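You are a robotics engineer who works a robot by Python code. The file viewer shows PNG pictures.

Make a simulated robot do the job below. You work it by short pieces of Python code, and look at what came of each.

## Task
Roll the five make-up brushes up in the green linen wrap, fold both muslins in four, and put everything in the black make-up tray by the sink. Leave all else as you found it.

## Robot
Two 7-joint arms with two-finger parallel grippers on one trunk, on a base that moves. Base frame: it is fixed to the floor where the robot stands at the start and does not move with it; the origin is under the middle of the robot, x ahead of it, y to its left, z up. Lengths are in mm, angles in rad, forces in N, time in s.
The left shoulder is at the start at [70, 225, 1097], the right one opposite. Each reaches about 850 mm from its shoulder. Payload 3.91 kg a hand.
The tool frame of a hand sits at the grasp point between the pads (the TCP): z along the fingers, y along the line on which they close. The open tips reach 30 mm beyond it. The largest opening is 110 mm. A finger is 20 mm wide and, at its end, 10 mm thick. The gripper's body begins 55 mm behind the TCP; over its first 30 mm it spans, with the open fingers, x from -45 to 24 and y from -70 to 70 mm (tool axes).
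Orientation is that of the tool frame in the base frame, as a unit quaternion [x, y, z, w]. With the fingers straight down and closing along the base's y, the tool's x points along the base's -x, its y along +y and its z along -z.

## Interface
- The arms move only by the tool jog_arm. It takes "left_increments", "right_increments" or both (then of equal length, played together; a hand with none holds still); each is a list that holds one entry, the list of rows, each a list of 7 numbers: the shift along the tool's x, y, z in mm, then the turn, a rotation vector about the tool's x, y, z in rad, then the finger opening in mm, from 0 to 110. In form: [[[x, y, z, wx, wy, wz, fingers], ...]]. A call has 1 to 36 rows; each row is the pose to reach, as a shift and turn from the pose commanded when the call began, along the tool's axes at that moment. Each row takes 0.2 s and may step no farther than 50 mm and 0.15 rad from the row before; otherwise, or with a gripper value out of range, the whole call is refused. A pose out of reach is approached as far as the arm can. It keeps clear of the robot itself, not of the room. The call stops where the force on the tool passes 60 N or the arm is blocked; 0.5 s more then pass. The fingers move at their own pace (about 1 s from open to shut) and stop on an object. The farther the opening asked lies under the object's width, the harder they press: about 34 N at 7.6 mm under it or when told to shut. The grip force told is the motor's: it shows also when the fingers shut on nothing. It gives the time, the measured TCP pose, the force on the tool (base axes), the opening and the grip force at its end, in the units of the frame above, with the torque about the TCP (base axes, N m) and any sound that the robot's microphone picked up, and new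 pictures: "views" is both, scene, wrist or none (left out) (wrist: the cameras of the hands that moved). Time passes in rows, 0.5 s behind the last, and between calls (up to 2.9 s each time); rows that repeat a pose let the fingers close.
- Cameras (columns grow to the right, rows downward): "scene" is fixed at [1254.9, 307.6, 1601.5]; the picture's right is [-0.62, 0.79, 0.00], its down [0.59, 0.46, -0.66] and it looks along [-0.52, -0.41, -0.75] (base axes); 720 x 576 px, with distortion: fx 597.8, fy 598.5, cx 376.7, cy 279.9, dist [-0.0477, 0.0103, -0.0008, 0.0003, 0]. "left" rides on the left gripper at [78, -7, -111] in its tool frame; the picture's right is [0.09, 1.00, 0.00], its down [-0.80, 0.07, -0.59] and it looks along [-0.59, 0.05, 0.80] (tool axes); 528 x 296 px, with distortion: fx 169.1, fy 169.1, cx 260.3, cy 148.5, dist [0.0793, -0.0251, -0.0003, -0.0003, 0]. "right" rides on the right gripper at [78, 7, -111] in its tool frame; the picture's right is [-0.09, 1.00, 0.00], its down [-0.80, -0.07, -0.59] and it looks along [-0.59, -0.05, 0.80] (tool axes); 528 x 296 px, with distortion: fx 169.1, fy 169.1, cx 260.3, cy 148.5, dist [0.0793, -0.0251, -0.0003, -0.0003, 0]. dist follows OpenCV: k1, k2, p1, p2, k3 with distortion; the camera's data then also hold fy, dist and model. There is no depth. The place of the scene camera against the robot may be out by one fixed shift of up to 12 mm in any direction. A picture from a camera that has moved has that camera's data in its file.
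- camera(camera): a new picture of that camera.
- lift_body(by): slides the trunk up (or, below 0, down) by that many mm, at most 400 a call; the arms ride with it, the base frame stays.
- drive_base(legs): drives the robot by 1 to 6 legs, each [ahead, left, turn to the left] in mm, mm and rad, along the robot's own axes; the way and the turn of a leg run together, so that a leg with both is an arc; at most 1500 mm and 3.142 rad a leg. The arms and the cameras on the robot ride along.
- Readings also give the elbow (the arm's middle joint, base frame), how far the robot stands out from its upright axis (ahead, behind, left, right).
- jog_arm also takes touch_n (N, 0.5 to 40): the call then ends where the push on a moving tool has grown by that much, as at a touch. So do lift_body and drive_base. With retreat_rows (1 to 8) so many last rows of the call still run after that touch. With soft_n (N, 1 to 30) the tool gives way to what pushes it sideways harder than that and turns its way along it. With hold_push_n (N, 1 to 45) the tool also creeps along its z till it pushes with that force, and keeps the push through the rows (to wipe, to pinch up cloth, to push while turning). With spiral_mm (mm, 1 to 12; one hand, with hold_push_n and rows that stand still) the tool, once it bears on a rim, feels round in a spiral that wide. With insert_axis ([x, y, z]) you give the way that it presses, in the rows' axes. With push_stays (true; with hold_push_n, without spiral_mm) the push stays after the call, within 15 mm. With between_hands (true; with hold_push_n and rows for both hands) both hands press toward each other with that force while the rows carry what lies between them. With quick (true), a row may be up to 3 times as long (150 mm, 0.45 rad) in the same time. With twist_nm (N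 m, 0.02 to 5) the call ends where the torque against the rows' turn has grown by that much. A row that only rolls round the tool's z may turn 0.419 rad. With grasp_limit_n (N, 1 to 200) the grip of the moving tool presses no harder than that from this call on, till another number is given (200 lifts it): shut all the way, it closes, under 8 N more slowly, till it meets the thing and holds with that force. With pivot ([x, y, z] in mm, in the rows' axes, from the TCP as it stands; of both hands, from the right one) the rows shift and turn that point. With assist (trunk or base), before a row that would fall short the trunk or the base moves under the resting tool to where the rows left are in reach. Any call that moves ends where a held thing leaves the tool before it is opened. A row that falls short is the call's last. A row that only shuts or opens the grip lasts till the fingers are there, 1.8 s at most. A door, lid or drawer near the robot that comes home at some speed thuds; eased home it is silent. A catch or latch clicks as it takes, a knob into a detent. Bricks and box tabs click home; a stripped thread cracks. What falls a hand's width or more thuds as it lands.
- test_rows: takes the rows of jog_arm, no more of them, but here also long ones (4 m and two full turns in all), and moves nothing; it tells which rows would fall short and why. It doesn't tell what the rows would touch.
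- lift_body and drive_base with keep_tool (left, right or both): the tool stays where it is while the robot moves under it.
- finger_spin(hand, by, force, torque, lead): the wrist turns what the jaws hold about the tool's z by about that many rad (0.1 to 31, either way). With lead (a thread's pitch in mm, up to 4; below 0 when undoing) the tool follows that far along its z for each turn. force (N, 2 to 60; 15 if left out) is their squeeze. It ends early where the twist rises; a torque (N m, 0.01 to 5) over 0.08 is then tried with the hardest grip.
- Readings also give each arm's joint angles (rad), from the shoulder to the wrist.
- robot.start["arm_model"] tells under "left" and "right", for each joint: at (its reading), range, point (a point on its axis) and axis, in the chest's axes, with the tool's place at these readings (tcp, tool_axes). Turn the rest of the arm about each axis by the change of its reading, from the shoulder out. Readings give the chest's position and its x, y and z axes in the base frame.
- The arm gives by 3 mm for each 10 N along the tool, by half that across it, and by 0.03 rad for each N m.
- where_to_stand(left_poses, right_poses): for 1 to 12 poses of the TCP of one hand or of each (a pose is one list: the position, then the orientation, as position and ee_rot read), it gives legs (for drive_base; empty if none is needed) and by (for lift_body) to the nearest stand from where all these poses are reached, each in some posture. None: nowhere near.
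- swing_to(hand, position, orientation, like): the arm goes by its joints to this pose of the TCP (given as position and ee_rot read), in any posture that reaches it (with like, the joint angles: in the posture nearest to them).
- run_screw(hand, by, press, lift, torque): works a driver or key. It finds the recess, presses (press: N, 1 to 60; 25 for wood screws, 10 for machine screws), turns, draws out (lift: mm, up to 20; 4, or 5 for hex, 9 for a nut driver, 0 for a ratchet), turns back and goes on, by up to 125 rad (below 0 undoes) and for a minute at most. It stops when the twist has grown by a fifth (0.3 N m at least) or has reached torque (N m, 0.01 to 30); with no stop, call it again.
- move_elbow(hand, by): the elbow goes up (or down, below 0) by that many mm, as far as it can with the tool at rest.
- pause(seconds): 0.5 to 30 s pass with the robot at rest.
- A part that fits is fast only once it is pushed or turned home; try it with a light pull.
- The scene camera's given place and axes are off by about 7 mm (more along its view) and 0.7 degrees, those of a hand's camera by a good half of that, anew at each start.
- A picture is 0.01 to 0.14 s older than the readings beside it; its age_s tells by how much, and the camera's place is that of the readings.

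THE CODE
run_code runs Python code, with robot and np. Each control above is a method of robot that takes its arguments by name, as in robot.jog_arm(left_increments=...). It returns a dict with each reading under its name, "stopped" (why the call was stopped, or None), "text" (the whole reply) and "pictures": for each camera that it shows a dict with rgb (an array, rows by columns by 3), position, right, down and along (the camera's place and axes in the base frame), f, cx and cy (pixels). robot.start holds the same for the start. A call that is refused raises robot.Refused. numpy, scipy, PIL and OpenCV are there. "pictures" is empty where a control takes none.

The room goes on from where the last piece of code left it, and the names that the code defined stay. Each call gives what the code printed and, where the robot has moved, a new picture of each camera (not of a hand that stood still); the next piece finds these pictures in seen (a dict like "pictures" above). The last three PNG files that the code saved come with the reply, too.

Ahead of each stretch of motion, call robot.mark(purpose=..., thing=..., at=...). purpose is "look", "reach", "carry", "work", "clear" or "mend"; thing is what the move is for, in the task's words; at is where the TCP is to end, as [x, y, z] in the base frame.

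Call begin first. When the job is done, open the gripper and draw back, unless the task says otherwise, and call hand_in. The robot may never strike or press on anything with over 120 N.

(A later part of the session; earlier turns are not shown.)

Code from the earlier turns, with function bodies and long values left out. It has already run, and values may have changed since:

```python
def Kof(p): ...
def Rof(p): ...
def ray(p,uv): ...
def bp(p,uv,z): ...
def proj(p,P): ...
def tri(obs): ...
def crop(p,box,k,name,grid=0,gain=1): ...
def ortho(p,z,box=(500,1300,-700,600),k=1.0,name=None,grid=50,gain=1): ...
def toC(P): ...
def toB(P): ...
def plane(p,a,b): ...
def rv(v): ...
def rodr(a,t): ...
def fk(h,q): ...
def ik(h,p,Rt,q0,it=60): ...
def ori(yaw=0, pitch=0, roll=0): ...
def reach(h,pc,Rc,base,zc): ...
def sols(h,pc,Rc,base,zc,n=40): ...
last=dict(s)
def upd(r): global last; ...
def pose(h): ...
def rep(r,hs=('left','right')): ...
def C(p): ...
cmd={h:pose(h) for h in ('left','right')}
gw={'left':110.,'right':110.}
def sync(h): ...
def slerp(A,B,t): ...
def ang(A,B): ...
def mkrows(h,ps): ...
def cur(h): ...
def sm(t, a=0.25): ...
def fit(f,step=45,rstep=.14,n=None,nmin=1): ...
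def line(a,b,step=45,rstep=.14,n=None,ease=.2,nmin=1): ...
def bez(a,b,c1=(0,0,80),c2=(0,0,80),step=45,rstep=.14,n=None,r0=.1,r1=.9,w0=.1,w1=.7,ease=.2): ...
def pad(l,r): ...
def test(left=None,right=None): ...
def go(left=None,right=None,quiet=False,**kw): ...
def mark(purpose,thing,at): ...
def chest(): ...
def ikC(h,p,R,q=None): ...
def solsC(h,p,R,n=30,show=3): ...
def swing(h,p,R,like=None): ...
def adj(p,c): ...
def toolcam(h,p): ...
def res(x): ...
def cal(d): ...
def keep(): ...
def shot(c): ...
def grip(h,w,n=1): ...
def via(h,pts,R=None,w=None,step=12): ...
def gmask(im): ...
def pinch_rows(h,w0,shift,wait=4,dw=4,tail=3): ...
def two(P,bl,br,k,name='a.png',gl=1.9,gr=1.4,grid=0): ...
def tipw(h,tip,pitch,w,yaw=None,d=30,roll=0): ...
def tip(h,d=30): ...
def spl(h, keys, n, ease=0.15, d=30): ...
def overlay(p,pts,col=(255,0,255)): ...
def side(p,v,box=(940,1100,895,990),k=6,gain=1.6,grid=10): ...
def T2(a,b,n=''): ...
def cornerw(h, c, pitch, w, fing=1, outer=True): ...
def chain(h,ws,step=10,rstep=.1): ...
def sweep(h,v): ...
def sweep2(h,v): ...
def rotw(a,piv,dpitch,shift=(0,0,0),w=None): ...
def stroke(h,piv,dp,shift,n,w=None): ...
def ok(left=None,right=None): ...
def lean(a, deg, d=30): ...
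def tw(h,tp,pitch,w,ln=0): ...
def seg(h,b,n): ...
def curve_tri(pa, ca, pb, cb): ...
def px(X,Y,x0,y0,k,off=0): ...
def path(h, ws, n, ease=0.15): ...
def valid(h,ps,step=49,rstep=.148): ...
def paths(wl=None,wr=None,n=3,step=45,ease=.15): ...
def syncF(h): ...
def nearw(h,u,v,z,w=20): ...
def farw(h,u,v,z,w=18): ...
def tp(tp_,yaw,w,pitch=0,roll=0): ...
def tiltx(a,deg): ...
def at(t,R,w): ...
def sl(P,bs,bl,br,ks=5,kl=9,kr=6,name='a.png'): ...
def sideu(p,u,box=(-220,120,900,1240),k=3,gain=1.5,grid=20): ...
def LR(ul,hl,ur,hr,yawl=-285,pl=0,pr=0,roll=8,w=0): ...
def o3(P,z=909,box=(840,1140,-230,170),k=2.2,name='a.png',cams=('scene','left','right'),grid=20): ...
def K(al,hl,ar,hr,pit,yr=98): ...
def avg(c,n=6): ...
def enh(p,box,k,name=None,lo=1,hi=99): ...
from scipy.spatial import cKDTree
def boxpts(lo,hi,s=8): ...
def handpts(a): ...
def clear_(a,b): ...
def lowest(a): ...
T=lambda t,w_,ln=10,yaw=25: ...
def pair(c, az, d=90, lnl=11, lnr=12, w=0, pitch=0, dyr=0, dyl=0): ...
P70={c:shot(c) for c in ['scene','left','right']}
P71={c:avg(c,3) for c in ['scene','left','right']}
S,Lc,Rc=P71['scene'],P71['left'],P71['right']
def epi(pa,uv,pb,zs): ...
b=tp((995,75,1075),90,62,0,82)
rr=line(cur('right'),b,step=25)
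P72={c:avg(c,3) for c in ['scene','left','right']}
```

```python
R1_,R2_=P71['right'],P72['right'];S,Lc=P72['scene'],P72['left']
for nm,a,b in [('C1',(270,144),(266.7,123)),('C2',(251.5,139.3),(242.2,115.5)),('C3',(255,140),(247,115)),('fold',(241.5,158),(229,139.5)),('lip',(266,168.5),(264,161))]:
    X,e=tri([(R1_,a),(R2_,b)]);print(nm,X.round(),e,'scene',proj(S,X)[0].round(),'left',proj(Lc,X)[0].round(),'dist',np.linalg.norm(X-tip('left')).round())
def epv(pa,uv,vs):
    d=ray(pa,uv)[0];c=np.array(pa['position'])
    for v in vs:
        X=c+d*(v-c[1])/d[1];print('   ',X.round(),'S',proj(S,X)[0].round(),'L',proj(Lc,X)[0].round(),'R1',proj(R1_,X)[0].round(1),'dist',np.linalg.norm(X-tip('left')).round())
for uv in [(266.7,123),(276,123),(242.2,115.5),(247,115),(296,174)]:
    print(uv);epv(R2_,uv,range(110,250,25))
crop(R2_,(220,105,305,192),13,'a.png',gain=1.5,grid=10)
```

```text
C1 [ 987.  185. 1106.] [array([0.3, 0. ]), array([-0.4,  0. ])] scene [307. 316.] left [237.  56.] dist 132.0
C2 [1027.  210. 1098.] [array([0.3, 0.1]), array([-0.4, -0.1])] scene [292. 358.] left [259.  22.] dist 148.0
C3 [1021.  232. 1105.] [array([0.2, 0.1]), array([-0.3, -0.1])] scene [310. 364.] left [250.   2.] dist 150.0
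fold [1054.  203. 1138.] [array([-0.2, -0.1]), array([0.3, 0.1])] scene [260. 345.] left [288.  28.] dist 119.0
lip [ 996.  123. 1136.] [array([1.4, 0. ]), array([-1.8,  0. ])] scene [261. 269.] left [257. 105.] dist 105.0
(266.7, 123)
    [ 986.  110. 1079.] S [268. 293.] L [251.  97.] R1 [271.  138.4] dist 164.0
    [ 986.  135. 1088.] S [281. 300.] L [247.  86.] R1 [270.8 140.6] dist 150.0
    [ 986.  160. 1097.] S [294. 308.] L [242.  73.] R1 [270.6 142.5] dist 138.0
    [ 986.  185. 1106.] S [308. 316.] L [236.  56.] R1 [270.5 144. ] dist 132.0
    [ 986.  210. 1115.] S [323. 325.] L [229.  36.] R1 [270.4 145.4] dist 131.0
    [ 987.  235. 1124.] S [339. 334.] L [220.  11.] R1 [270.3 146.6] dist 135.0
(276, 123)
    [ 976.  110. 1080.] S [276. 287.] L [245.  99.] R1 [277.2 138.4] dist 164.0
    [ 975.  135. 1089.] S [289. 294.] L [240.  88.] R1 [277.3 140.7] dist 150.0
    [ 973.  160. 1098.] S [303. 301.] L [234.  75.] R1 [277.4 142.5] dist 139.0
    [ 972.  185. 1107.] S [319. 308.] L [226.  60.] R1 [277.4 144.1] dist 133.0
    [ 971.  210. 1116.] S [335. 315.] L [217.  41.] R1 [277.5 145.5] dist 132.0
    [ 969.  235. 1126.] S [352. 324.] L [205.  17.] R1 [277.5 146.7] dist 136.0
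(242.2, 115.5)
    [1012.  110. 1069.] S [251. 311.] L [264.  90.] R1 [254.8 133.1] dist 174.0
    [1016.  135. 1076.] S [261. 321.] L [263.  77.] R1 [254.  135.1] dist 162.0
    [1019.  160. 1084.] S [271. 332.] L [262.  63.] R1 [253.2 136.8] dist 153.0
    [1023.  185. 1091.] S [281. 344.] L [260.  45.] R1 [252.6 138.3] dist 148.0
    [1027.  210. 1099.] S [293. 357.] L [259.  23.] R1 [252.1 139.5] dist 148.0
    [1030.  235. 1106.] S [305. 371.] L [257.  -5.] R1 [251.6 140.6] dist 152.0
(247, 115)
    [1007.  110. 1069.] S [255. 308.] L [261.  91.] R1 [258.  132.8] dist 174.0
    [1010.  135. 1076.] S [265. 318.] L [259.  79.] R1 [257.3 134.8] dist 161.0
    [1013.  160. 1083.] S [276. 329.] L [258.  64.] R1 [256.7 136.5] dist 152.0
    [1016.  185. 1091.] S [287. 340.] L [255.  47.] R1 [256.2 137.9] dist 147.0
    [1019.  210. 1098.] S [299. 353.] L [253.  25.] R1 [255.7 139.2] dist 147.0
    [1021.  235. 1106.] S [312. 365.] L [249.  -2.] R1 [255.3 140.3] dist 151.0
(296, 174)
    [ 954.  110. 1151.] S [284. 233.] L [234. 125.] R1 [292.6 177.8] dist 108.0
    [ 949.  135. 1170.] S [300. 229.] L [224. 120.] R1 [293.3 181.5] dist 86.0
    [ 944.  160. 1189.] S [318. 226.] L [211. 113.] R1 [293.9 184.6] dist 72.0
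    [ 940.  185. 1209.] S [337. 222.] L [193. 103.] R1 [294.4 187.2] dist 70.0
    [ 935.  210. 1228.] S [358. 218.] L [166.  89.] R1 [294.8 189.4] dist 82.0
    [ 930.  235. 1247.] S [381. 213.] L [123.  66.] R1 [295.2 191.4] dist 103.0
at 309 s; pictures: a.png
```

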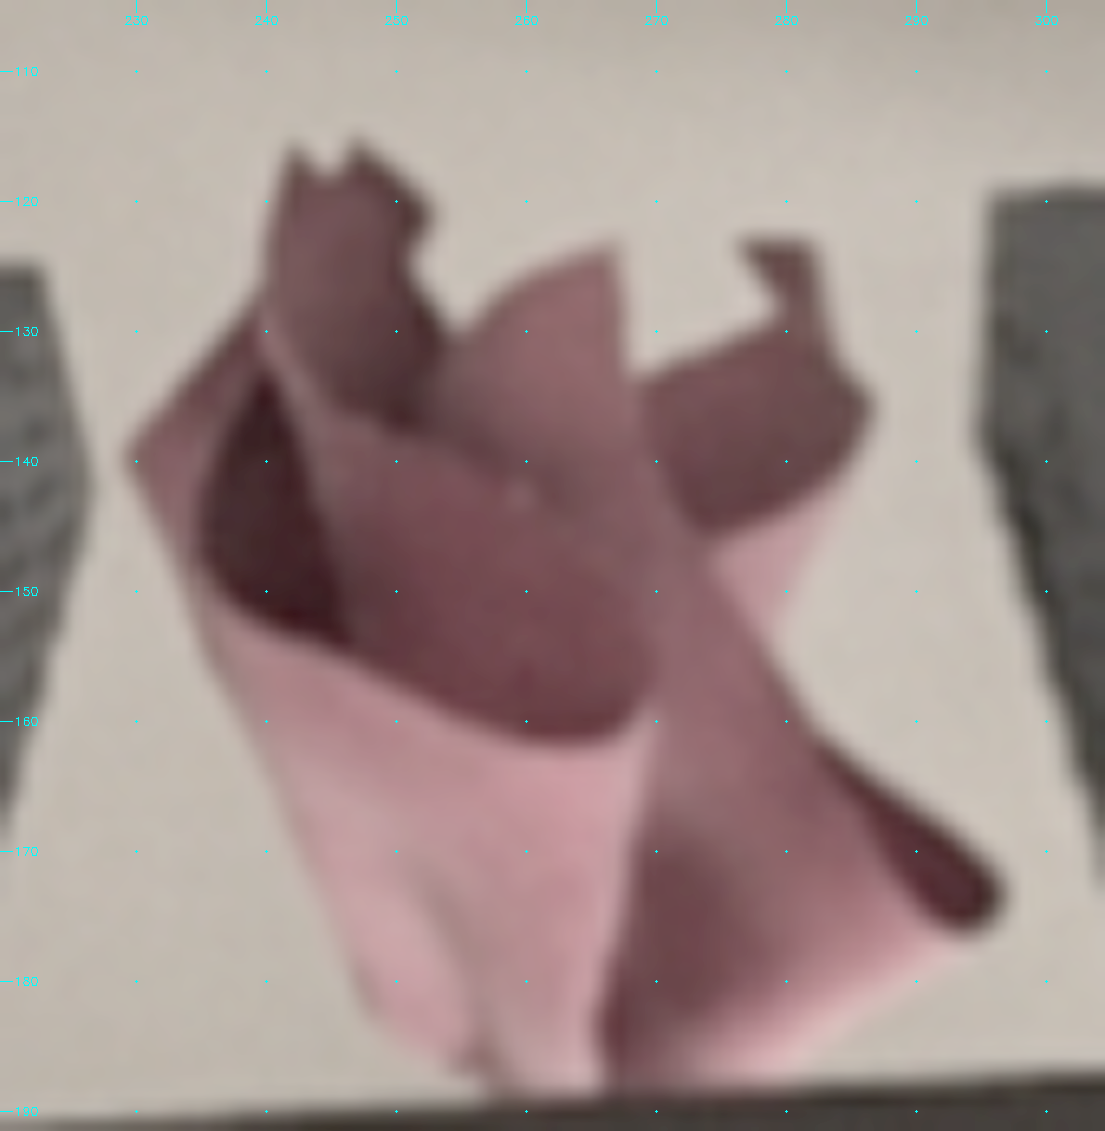

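```python
b=tp((987,150,1100),90,32,0,105)
rr=line(cur('right'),b,step=25)
mark('reach','pink muslin: a corner',b[0])
if ok(None,rr+line(b,tp((987,200,1114),90,32,0,105))): r=go(None,rr)
P73={c:avg(c,3) for c in ['scene','left','right']}
sl(P73,(225,200,370,375),(185,0,315,135),(200,60,320,190),4,4,7,name='a.png')
```

```text
t 310.8 stopped None
  right [ 986.5  119.6 1091.6] z [-0.01  0.97  0.26] x [ 0.    0.26 -0.97] F [ 0.3 -3.6  0.7] w 31.9 gf 0.0 q [ 1.04  0.29 -1.67  1.61  0.34  0.38  1.11]
at 311 s; pictures: scene, right, a.png
```

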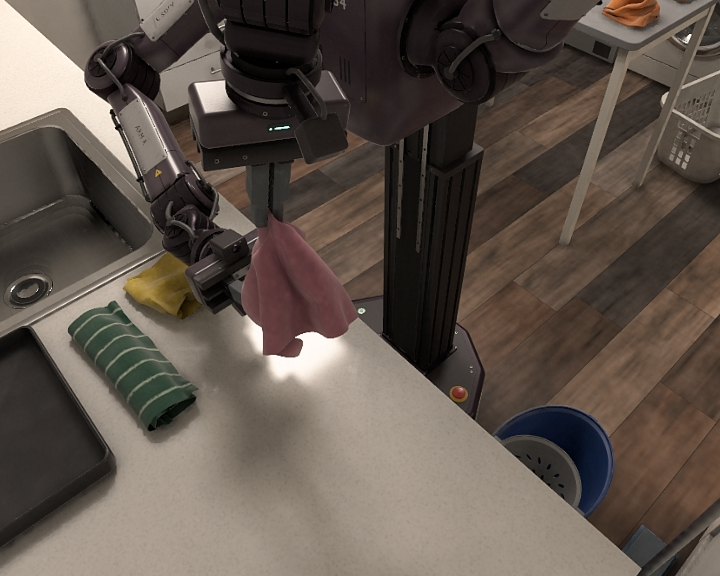

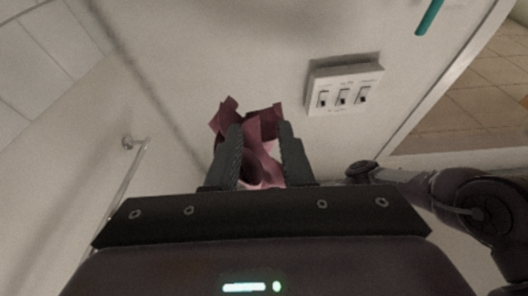

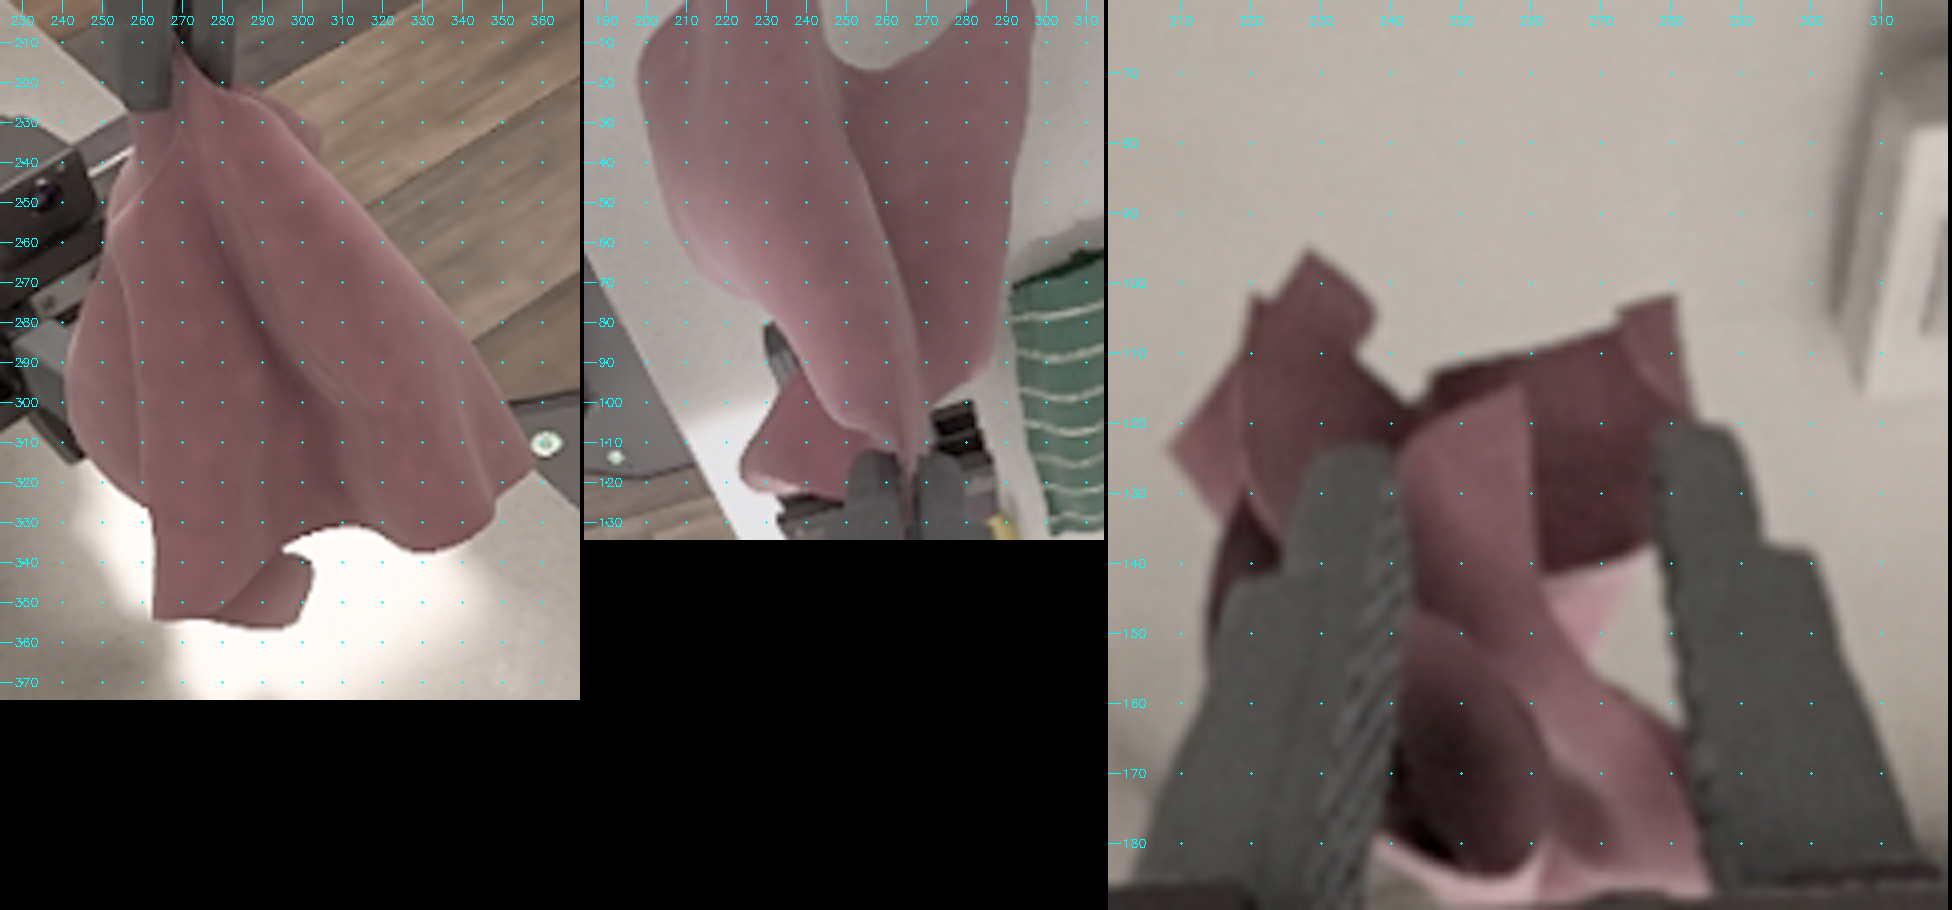

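```python
R3_=P73['right'];p,R=pose('right')
for nm,o in [('C1',[(270,144),(266.7,123),(258.5,114.5)]),('C2',[(251.5,139.3),(242.2,115.5),(220.3,101.5)]),('C3',[(255,140),(247,115),(228.3,95)]),('C4',[None,(276,123),(272,104.5)]),('C4b',[None,(282,123),(280.5,101.5)])]:
    X,e=tri([(c,uv) for c,uv in zip((R1_,R2_,R3_),o) if uv]);print(nm,X.round(1),e,'tool',(R.T@(X-p)).round(1))
def edge3(pa,A,pb,B):
    # points on curve A (cam a) matched to polyline B (cam b)
    B=np.array(B,float);t=np.linspace(0,1,40)[:,None];Bd=np.vstack([B[i]*(1-t)+B[i+1]*t for i in range(len(B)-1)])
    out=[]
    for uv in A:
        d=ray(pa,uv)[0];c=np.array(pa['position']);s=np.arange(80,700,1.);X=c+s[:,None]*d
        D=cKDTree(Bd).query(proj(pb,X))[0];i=D.argmin();out.append((X[i].round(),round(D[i],1)))
    return out
for X,e in edge3(R3_,[(252,117),(246,120),(241,126)],R2_,[(266.7,123),(262,124.5),(258,127.5),(255,131.5),(253,135)]): print('b',X,e,(R.T@(X-p)).round())
for X,e in edge3(R3_,[(259.7,122),(260.3,131),(261,140),(264,149),(269,157),(280,164)],R2_,[(266.7,123),(267.7,130),(269,137),(272,144),(276,151),(282,161),(296,172)]): print('a',X,e,(R.T@(X-p)).round())
```

```text
C1 [ 986.8  180.1 1104.7] [array([ 0.4, -0.1]), array([-0.2,  0.2]), array([-0.5, -0.1])] tool [ 3.  -0.7 61.8]
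C2 [1025.3  193.  1094.3] [array([ 0.5, -0.2]), array([-0.6,  0.5]), array([-0.1, -0.3])] tool [ 16.5 -39.3  71.3]
C3 [1019.7  212.1 1100. ] [array([ 0.3, -0.3]), array([-0.5,  0.6]), array([ 0.1, -0.3])] tool [ 16.  -33.8  91.3]
C4 [ 970.5  210.1 1116.5] [array([0., 0.]), array([-0.1,  0. ])] tool [-0.7 15.4 93.9]
C4b [ 959.2  221.1 1121.4] [array([0., 0.]), array([-0.1,  0. ])] tool [ -2.6  26.6 105.8]
b [ 993.  177. 1105.] 0.1 [ 2. -7. 59.]
b [1000.  179. 1110.] 0.0 [ -2. -14.  62.]
b [1007.  179. 1119.] 0.0 [-11. -21.  64.]
a [ 986.  178. 1114.] 0.0 [-7.  0. 62.]
a [ 985.  162. 1111.] 0.1 [-8.  1. 46.]
a [ 985.  149. 1110.] 0.0 [-10.   1.  33.]
a [ 983.  144. 1117.] 0.0 [-18.   3.  30.]
a [ 978.  141. 1127.] 0.1 [-29.   8.  30.]
a [ 966.  152. 1158.] 0.1 [-56.  20.  49.]
at 311 s; pictures: none, as the robot has not moved
```

```python
L0=cur('left');tl0=tip('left')
N=13;l=[]
for i in range(1,N+1):
    s=sm(i/N,.15);l.append(at(tl0+np.array([0,-10,50.])*s,rv([0,0,np.radians(90)*s])@L0[1],0))
Rg=ori(90,0,110)@rv([0,0,np.radians(-90)]);print(Rg.round(2))
if Rg[0,0]<0: Rg=ori(90,0,110)@rv([0,0,np.radians(90)])
print(Rg.round(2))
R0_=cur('right');tr0=tip('right');tr1=np.array([988,100,1137.]);rr=[]
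for i in range(1,N+1):
    s=sm(i/N,.15);s1=min(1,i/5)
    t=tr0+(tr1-tr0)*np.array([s,sm(s1,.3),s])
    rr.append(at(t,slerp(R0_[1],Rg,s),32-6*s))
print(valid('left',l,45),valid('right',rr,45),min(lowest(b)[2] for b in rr))
mark('reach','pink muslin: a corner',rr[-1][0])
if ok(l,rr+[at(tr1+Rg[:,2]*s_,Rg,26) for s_ in (25,50)]): r=go(l,rr)
```

```text
[[ 1.   -0.    0.  ]
 [ 0.    0.34  0.94]
 [-0.   -0.94  0.34]]
[[ 1.   -0.    0.  ]
 [ 0.    0.34  0.94]
 [-0.   -0.94  0.34]]
True True 954.0
TEST: left hand would fall short: row 11, 12, 13, 14, 15 (row 11: joint 2, 5 at its end (1 is at the shoulder); short by 4.0 mm and 0.087 rad; the last pose is in reach with the trunk moved by 50.0 mm; with assist the robot looks for a place from which the rows are in reach)
at 311 s; pictures: scene
```

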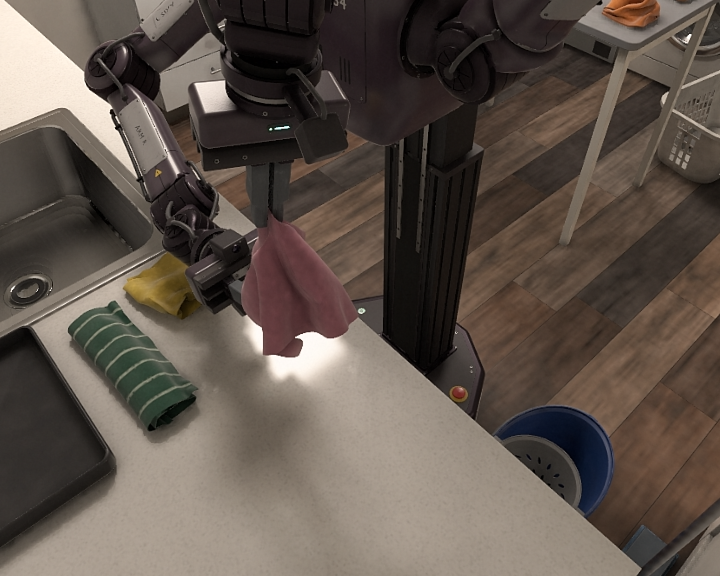

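```python
P74={c:avg(c,3) for c in ['scene','left','right']}
sl(P74,(170,150,350,350),(170,0,340,150),(190,60,330,190),3,3,6,name='a.png')
C1=np.array([980,137,1155.]);print([proj(P74[c],C1)[0].round(1) for c in P74])
```

```text
[array([279. , 255.9]), array([244.8, 105.8]), array([268.8, 174.4])]
at 311 s; pictures: a.png
```

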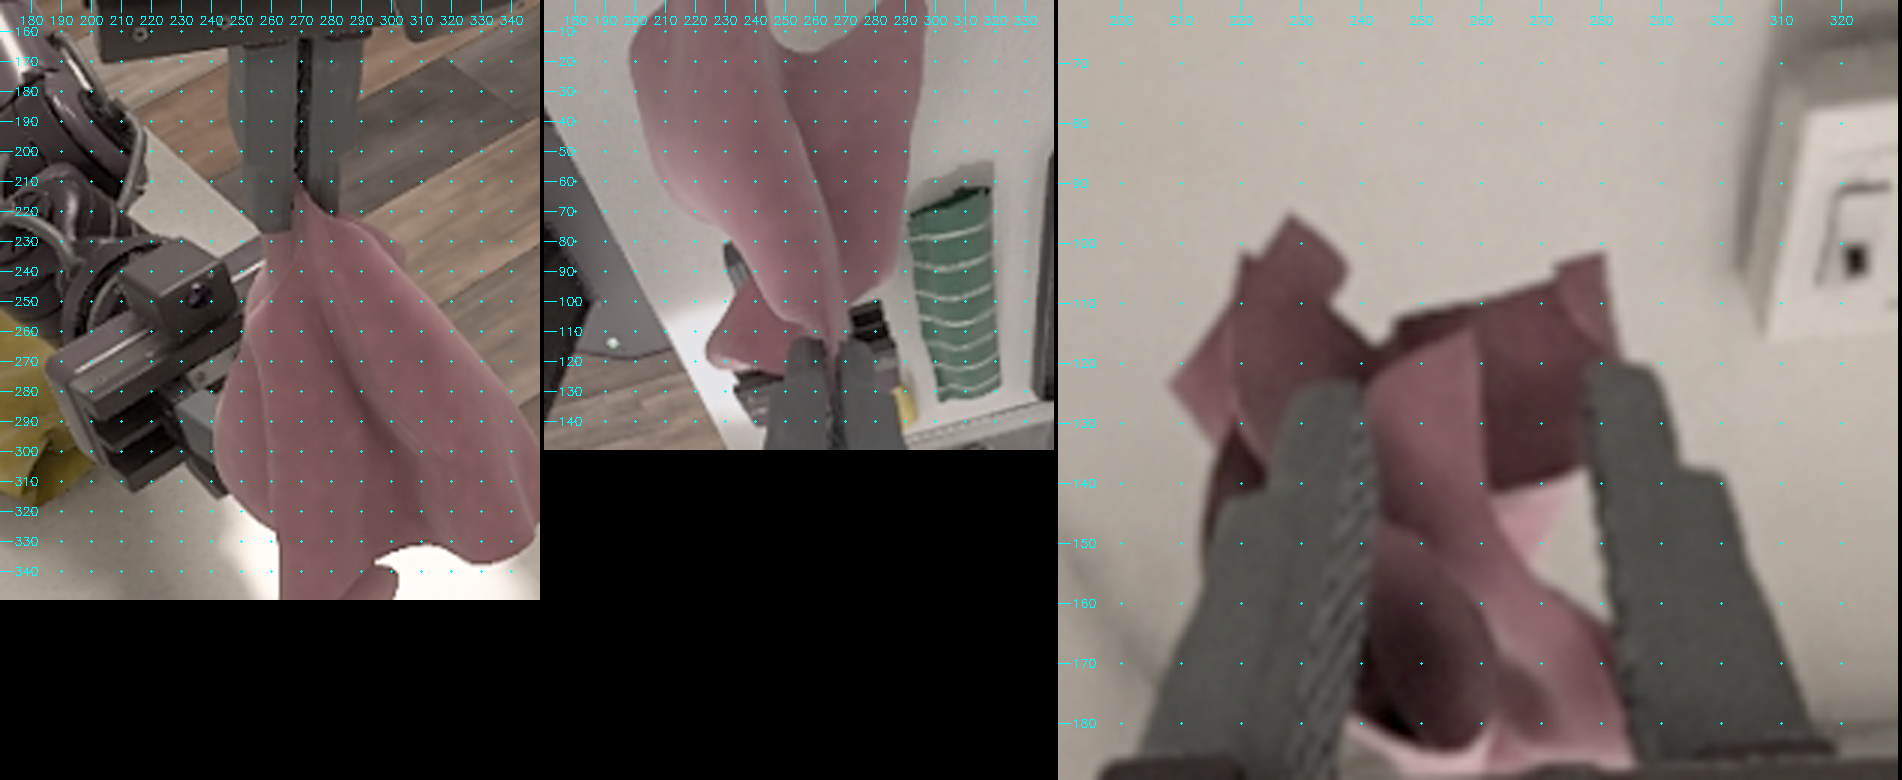

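```python
def mk(dL,roll=104,N=13):
    l=[at(tl0+np.array(dL,float)*sm(i/N,.15),rv([0,0,np.radians(90)*sm(i/N,.15)])@L0[1],0) for i in range(1,N+1)]
    Rg=ori(90,0,roll)@rv([0,0,np.radians(-90)])
    c1=np.array([980,147,1105.])+dL;tr1=c1+[8,-38,-9];rr=[]
    for i in range(1,N+1):
        s=sm(i/N,.15);s1=min(1,i/5)
        rr.append(at(tr0+(tr1-tr0)*np.array([s,sm(s1,.3),s]),slerp(R0_[1],Rg,s),32-6*s))
    return l,rr,c1,Rg
for dL in ([0,0,25],[25,0,25],[30,-10,35],[0,0,0]):
    l,rr,c1,Rg=mk(np.array(dL,float));lo=[lowest(b) for b in rr];i=np.argmin([x[2] for x in lo])
    print(dL,ok(l,rr+[(rr[-1][0]+Rg[:,2]*s_,Rg,26) for s_ in (28,56)]),i,lo[i])
```

```text
[0, 0, 25] True 0 [964. -11. 954.]
TEST: left hand would fall short: row 13, 14, 15 (row 13: joint 2, 5 at its end (1 is at the shoulder); short by 3.0 mm and 0.035 rad; another posture of the arm reaches the last pose; with assist the robot looks for a place from which the rows are in reach)
[25, 0, 25] False 0 [964. -11. 954.]
TEST: left hand would fall short: row 11, 12, 13, 14, 15 (row 11: joint 2, 5 at its end (1 is at the shoulder); short by 3.0 mm and 0.052 rad; another posture of the arm reaches the last pose; with assist the robot looks for a place from which the rows are in reach)
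[30, -10, 35] False 0 [964. -12. 954.]
[0, 0, 0] True 1 [975. -22. 951.]
at 311 s; pictures: scene
```

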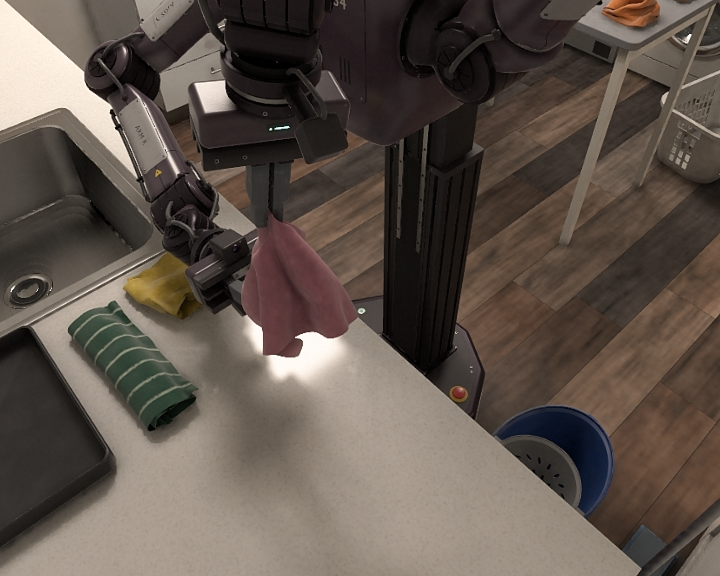

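```python
l,rr,c1,Rg=mk(np.array([0,0,25.]))
print([lowest(b).tolist() for b in rr[:7]])
mark('reach','pink muslin: a corner',rr[-1][0])
r=go(l,rr)
```

```text
[[964.0, -11.0, 954.0], [975.0, -22.0, 954.0], [990.0, -33.0, 955.0], [1005.0, -45.0, 959.0], [1019.0, -50.0, 964.0], [1033.0, -51.0, 972.0], [981.0, -228.0, 977.0]]
t 313.9 stopped None
  left [ 996.4  158.1 1291.7] z [ 0.14  0.08 -0.99] x [-0.93  0.35 -0.1 ] F [-0.6  0.7 -0.6] w 2.6 gf 14.0 q [-0.12  2.56  0.63  1.86 -1.45  0.87  2.  ]
  right [ 986.7   78.4 1113. ] z [0.   0.97 0.24] x [ 1.  0. -0.] F [ 2.4 -3.3  1.1] w 25.7 gf 0.1 q [ 1.34  0.37 -1.98  1.74  0.63  0.29 -0.24]
at 314 s; pictures: scene, right, left
```

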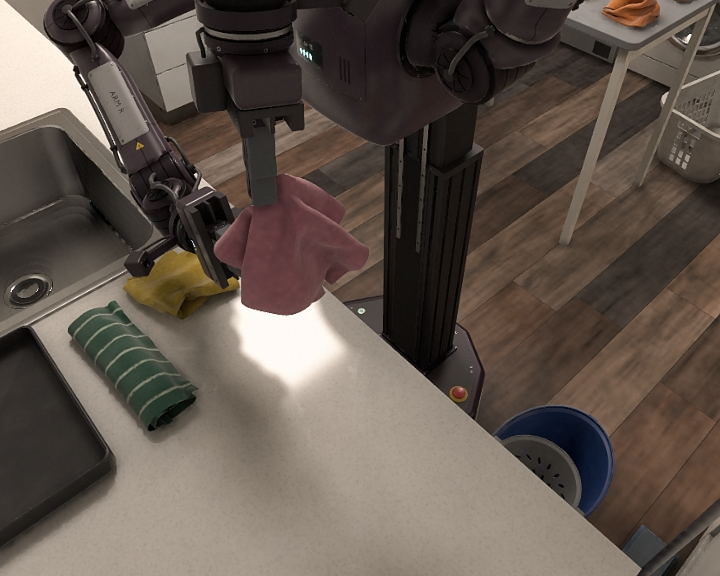

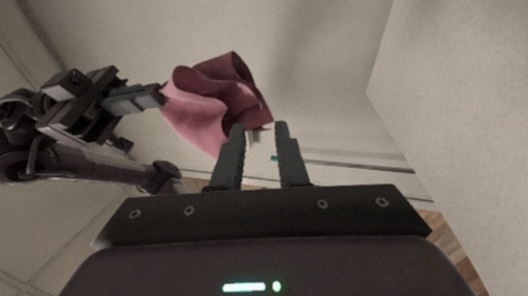

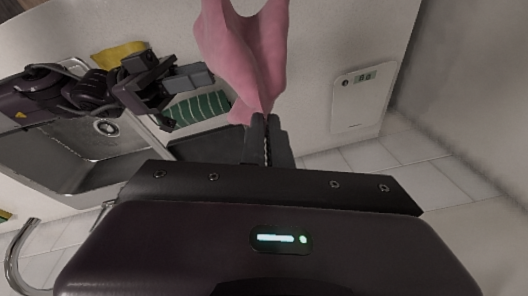

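```python
P74={c:avg(c,3) for c in ['scene','left','right']}
sl(P74,(190,170,370,370),(170,0,340,150),(190,60,330,190),3,3,6,name='a.png')
print(c1,[proj(P74[c],c1)[0].round(1) for c in P74])
```

```text
[ 980.  147. 1130.] [array([287.8, 277.6]), array([238.4,  59.2]), array([260.1, 118.4])]
at 315 s; pictures: a.png
```

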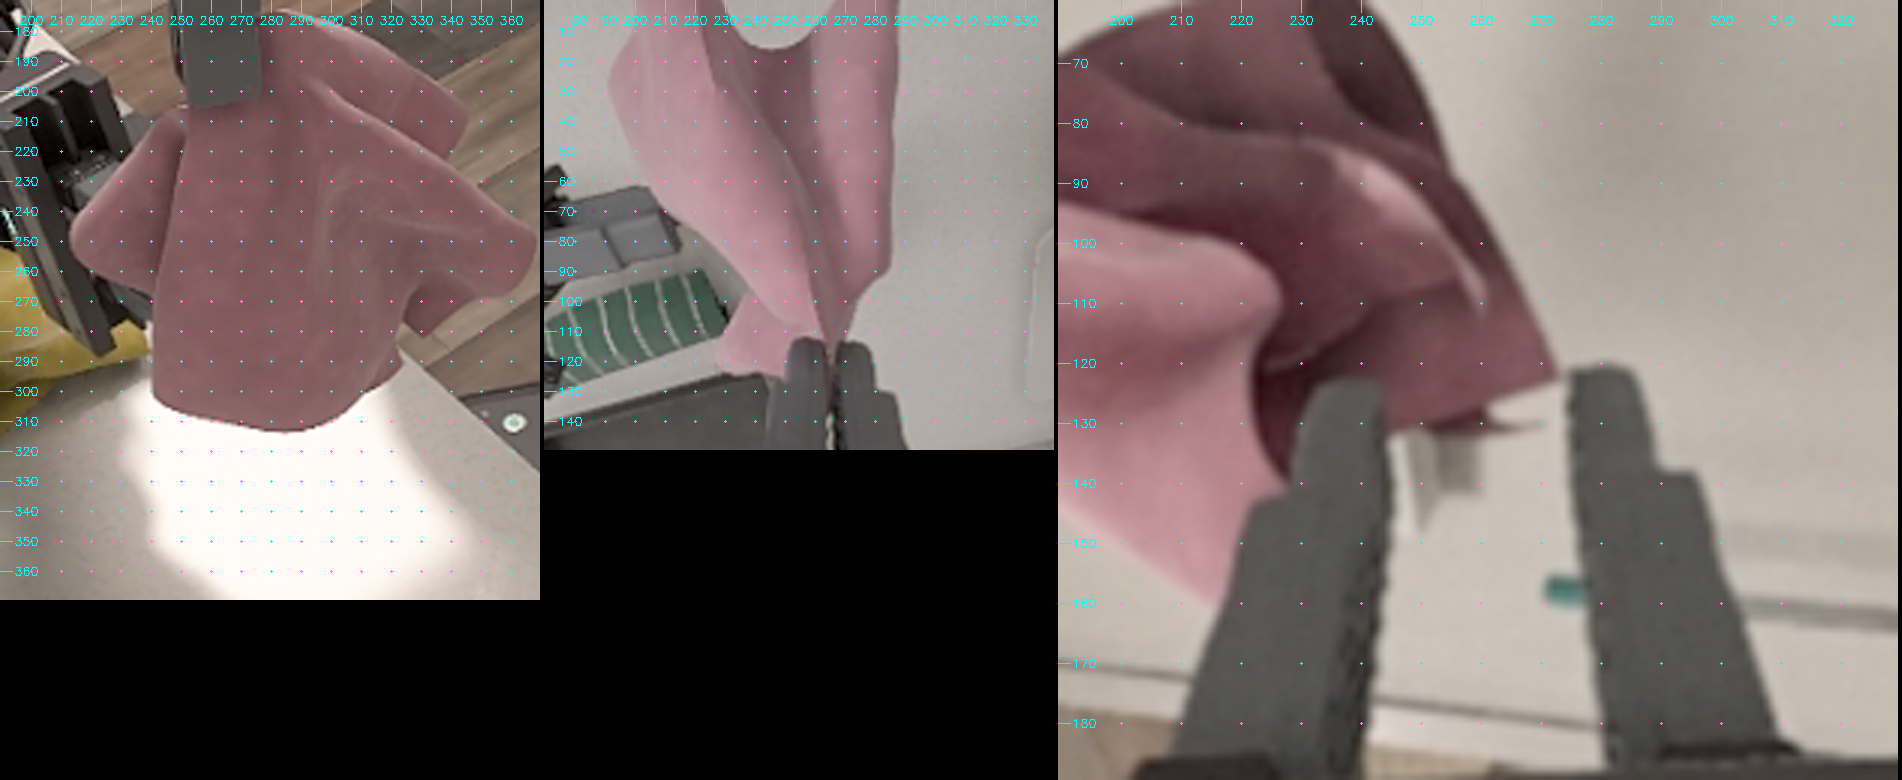

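```python
P75={c:avg(c,3) for c in ['scene','left','right']}
Rc=P75['right']
crop(Rc,(160,40,290,170),9,'a.png',gain=1.6,grid=10)
# earlier views carried over by the left hand's quarter turn
pl0,Rl0=np.array([997.9,163.5,1267.2]),L0[1]
pl1,Rl1=pose('left');Q=Rl1@Rl0.T
mv=lambda X:pl1+Q@(np.array(X,float)-pl0)
for nm,X in [('C1',(986.8,180.1,1104.7)),('b1',(993,177,1105)),('b2',(1000,179,1110)),('b3',(1007,179,1119)),('a1',(985,162,1111)),('a2',(983,144,1117)),('a3',(978,141,1127)),('C2',(1025.3,193,1094.3)),('C3',(1019.7,212.1,1100)),('C4',(970.5,210.1,1116.5)),('C4b',(959.2,221.1,1121.4))]:
    Y=mv(X);print(nm,Y.round(),proj(Rc,Y)[0].round(1),proj(P75['scene'],Y)[0].round())
```

```text
C1 [ 980.  147. 1129.] [260.7 119. ] [288. 278.]
b1 [ 983.  153. 1130.] [261.5 113.9] [289. 282.]
b2 [ 981.  160. 1135.] [259.  112.7] [294. 282.]
b3 [ 981.  167. 1143.] [253.3 110.1] [298. 280.]
a1 [ 998.  145. 1136.] [253.  103.9] [272. 282.]
a2 [1016.  143. 1142.] [244.4  86.8] [256. 286.]
a3 [1019.  138. 1152.] [232.5  85.3] [249. 278.]
C2 [ 967.  185. 1119.] [276.2 114.5] [322. 298.]
C3 [ 948.  179. 1125.] [271.8 129.1] [332. 282.]
C4 [ 950.  130. 1141.] [249.8 148.4] [300. 247.]
C4b [ 939.  119. 1146.] [244.2 161.5] [301. 234.]
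at 315 s; pictures: a.png
```

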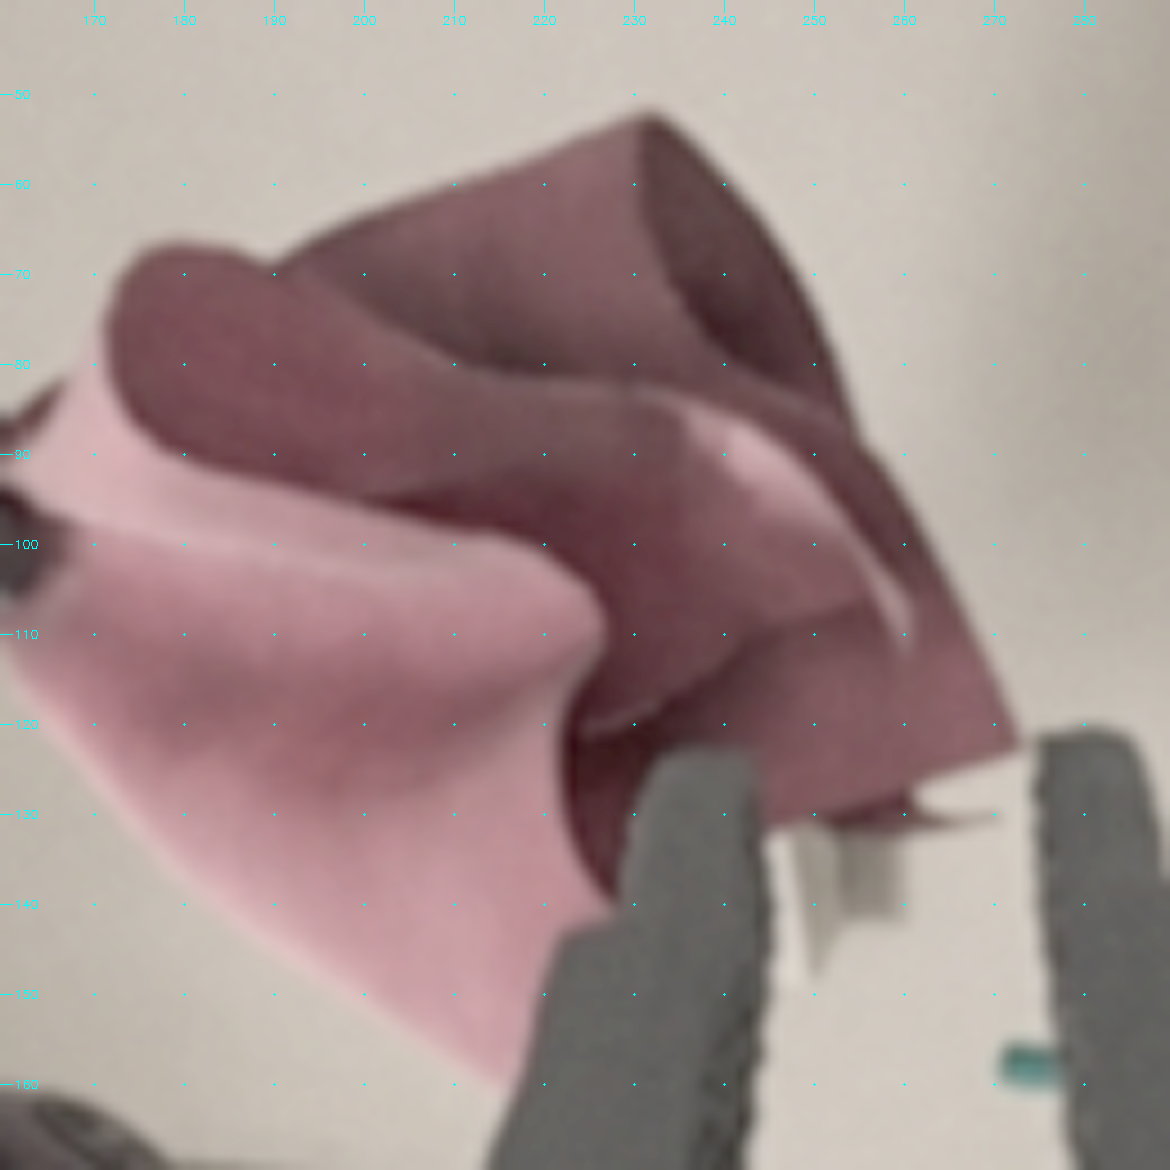

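```python
Rg=ori(90,0,108)@rv([0,0,np.radians(-90-16)]);print(Rg.round(2))
_,rr=paths(None,[at((995,135,1129),Rg,26),at((996,164,1139),Rg,26)],n=5,step=18)
mark('reach','pink muslin: a corner',rr[-1][0])
if ok(None,rr): r=go(None,rr)
P76={c:avg(c,2) for c in ['right']}
crop(P76['right'],(180,60,310,190),8,'a.png',gain=1.6,grid=10)
```

```text
[[ 0.96  0.28  0.  ]
 [-0.09  0.3   0.95]
 [ 0.26 -0.91  0.31]]
t 316.2 stopped None
  right [ 995.   134.4 1129. ] z [-0.    0.95  0.31] x [ 0.96 -0.08  0.26] F [ 0.5 -4.3  0.6] w 25.7 gf 0.1 q [ 1.33  0.18 -1.96  1.56  0.71  0.26 -0.45]
at 316 s; pictures: scene, right, a.png
```

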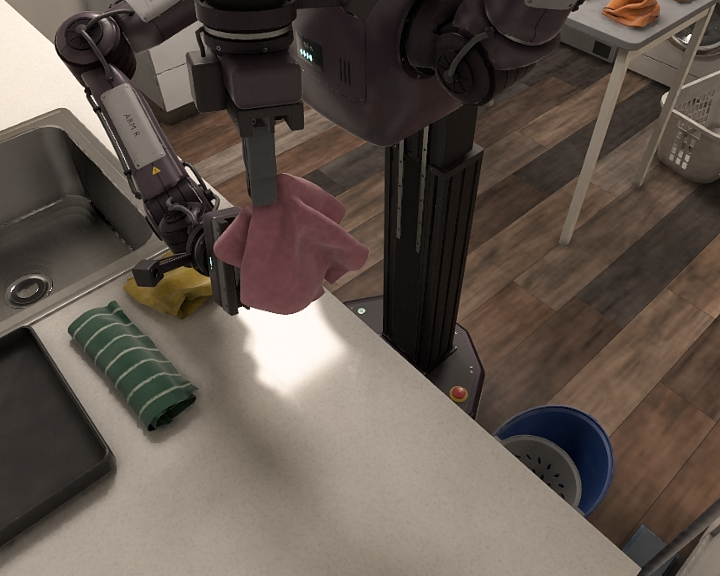

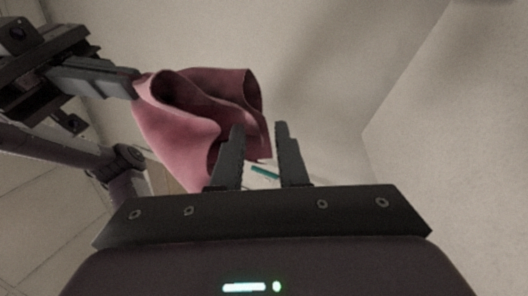

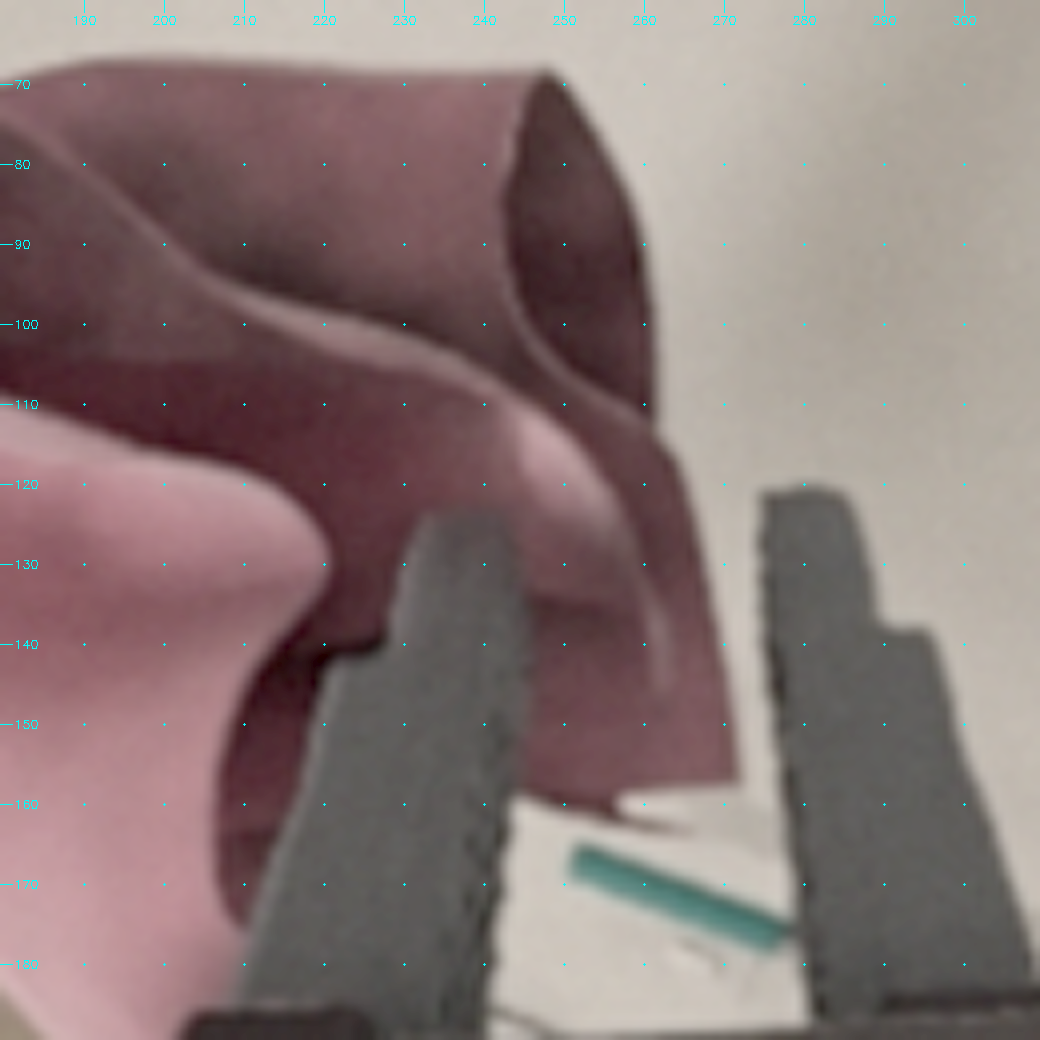

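```python
p,R=pose('right')
for nm,a,b in [('C1',(260.5,112),(262.5,147)),('b',(242,111),(244,134)),('C2',(272.7,122.3),(272,157.3)),('bright',(236,86),(243,112))]:
    X,e=tri([(P75['right'],a),(P76['right'],b)]);print(nm,X.round(1),e,'tool',(R.T@(X-p)).round(1))
for q in [(10,0,30),(-10,0,30),(-10,0,15),(0,0,15),(10,0,15)]: print(q,proj(P76['right'],p+R@np.array(q,float))[0].round(1))
```

```text
C1 [ 981.9  159.6 1132.2] [array([ 0.2, -0.1]), array([-0.3,  0.1])] tool [-13.8   1.   25. ]
b [ 977.7  173.7 1158.5] [array([ 1.8, -1.2]), array([-2.6,  0.9])] tool [-12.1 -20.   46.6]
C2 [ 957.6  181.  1122.7] [array([ 0.3, -0.2]), array([-0.4,  0.1])] tool [-41.5   9.3  42.5]
bright [1015.3  147.7 1151.8] [array([ 0.4, -0.2]), array([-0.6,  0.1])] tool [ 24.4 -11.3  19.7]
(10, 0, 30) [258.9 121.6]
(-10, 0, 30) [260.8 140.8]
(-10, 0, 15) [260.9 150.5]
(0, 0, 15) [259.9 140.9]
(10, 0, 15) [258.8 130.5]
at 316 s; pictures: none, as the robot has not moved
```

```python
p,R,w=cur('right')
q=p+R@np.array([-5,-2,9.])
rr=[(p+R@np.array([-3,-1,5.]),R,26),(q,R,22),(q,R,10),(q,R,0),(q,R,0)]
mark('reach','pink muslin: a corner',q)
r=go(None,rr,grasp_limit_n=20)
P77={c:avg(c,2) for c in ['right']}
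crop(P77['right'],(180,60,310,190),8,'a.png',gain=1.6,grid=10)
```

```text
t 319.0 stopped None
  right [ 989.5  142.4 1132. ] z [-0.    0.95  0.31] x [ 0.96 -0.08  0.26] F [ 1.9 -2.3  0.5] w 1.7 gf 20.9 q [ 1.33  0.16 -1.96  1.56  0.7   0.24 -0.46]
at 319 s; pictures: scene, right, a.png
```

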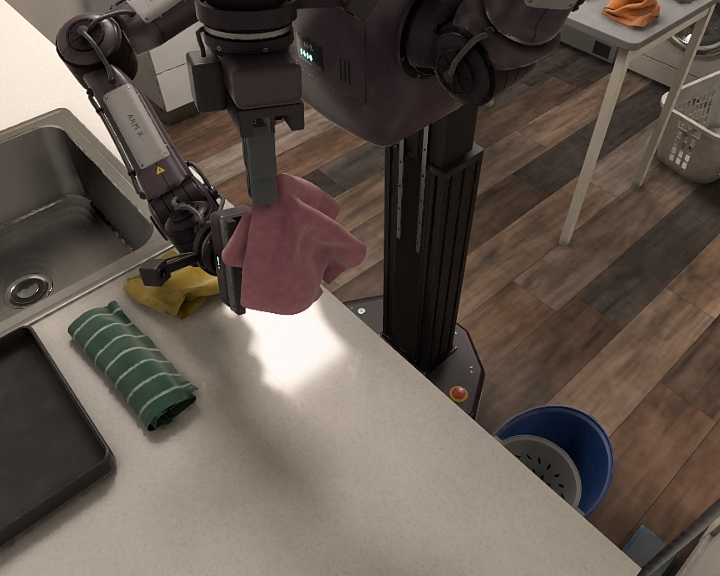

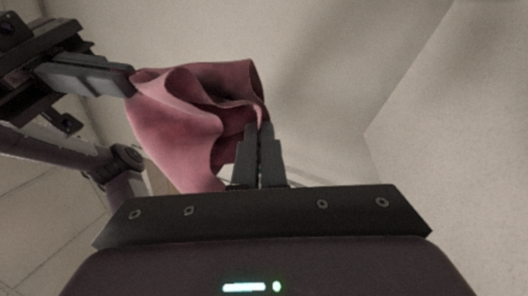

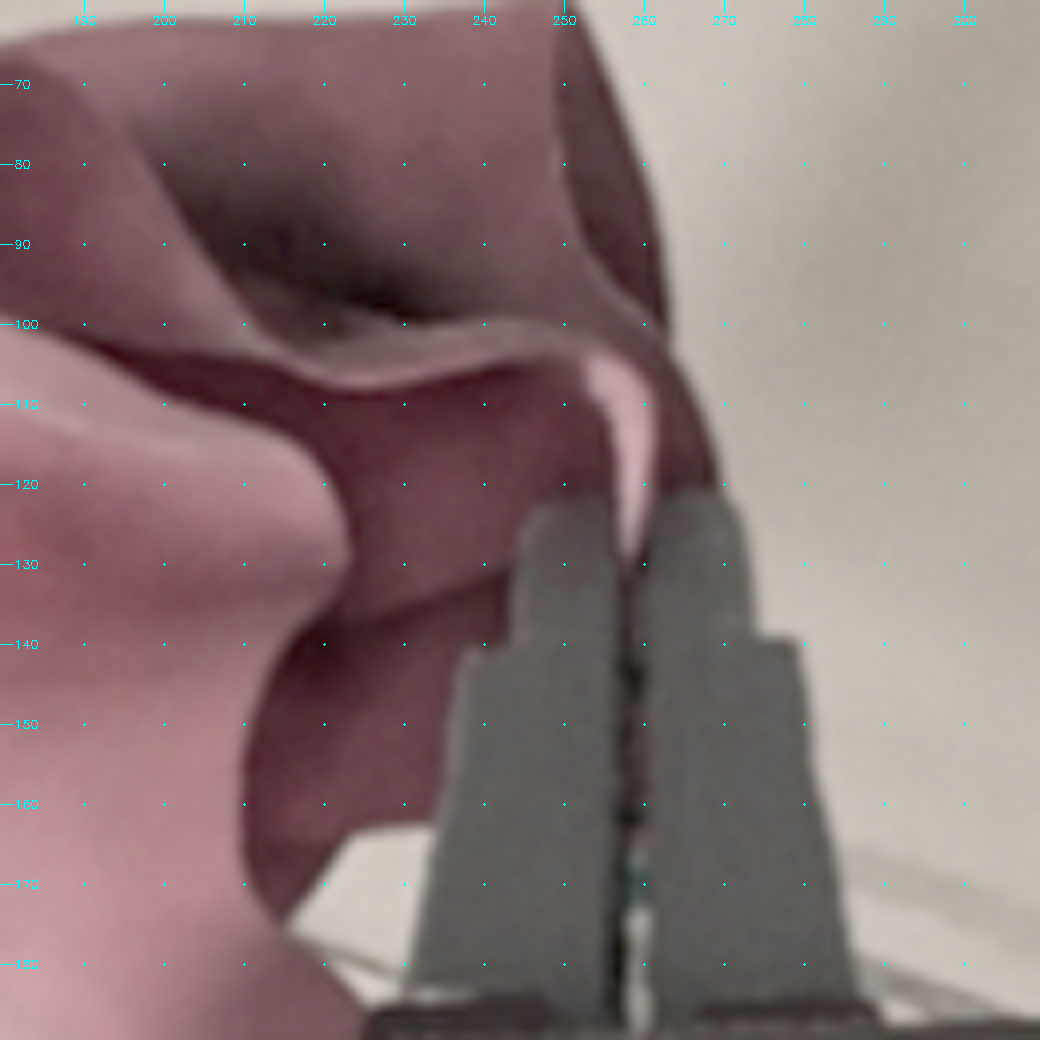

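```python
Rr1=ori(180,0,65);Rr2=ori(180,0,18)
print(ang(cur('right')[1],Rr1))
wl=[tp((1000,205,1245),-30,0,5,-5),tp((1000,245,1215),-45,0,3,-22)]
wr=[at((992,150,1160),slerp(cur('right')[1],Rr1,.5),0),at((995,125,1195),Rr1,0)]
l,rr=paths(wl,wr,n=8,step=30,ease=.15)
print(len(l),[round(clear_(a,b)) for a,b in zip(l,rr)],[round(np.linalg.norm(a[0]+30*a[1][:,2]-b[0]-30*b[1][:,2])) for a,b in zip(l,rr)])
def cont(h,prev,ws,n,step=40,ease=.15):
    s0=(cmd[h],gw[h]);cmd[h]=(prev[0],prev[1]);gw[h]=prev[2]
    try:
        while True:
            o=path(h,ws,n,ease)
            if valid(h,o,step): return o
            n+=1
    finally: cmd[h],gw[h]=s0
l2=[(l[-1][0],l[-1][1],30)]*2;r2=[rr[-1]]*2
l3=cont('left',l2[-1],[tp((1000,290,1170),-65,50,0,-40),tp((1000,215,1030),-90,55,0,-72)],12)
r3=cont('right',r2[-1],[at((998,95,1245),ori(180,0,38),0),at((1000,75,1275),Rr2,0)],len(l3))
print(len(l3),len(r3),[round(clear_(a,b)) for a,b in zip(l3,r3)],min(lowest(a)[2] for a in l3))
print(ok(l+l2+l3,rr+r2+r3))
```

```text
0.7984484996969521
8 [96, 88, 81, 78, 80, 85, 94, 98] [115, 107, 102, 101, 103, 109, 117, 122]
12 12 [95, 115, 138, 157, 171, 186, 202, 218, 235, 249, 259, 262] 973.0
True
at 319 s; pictures: scene
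```

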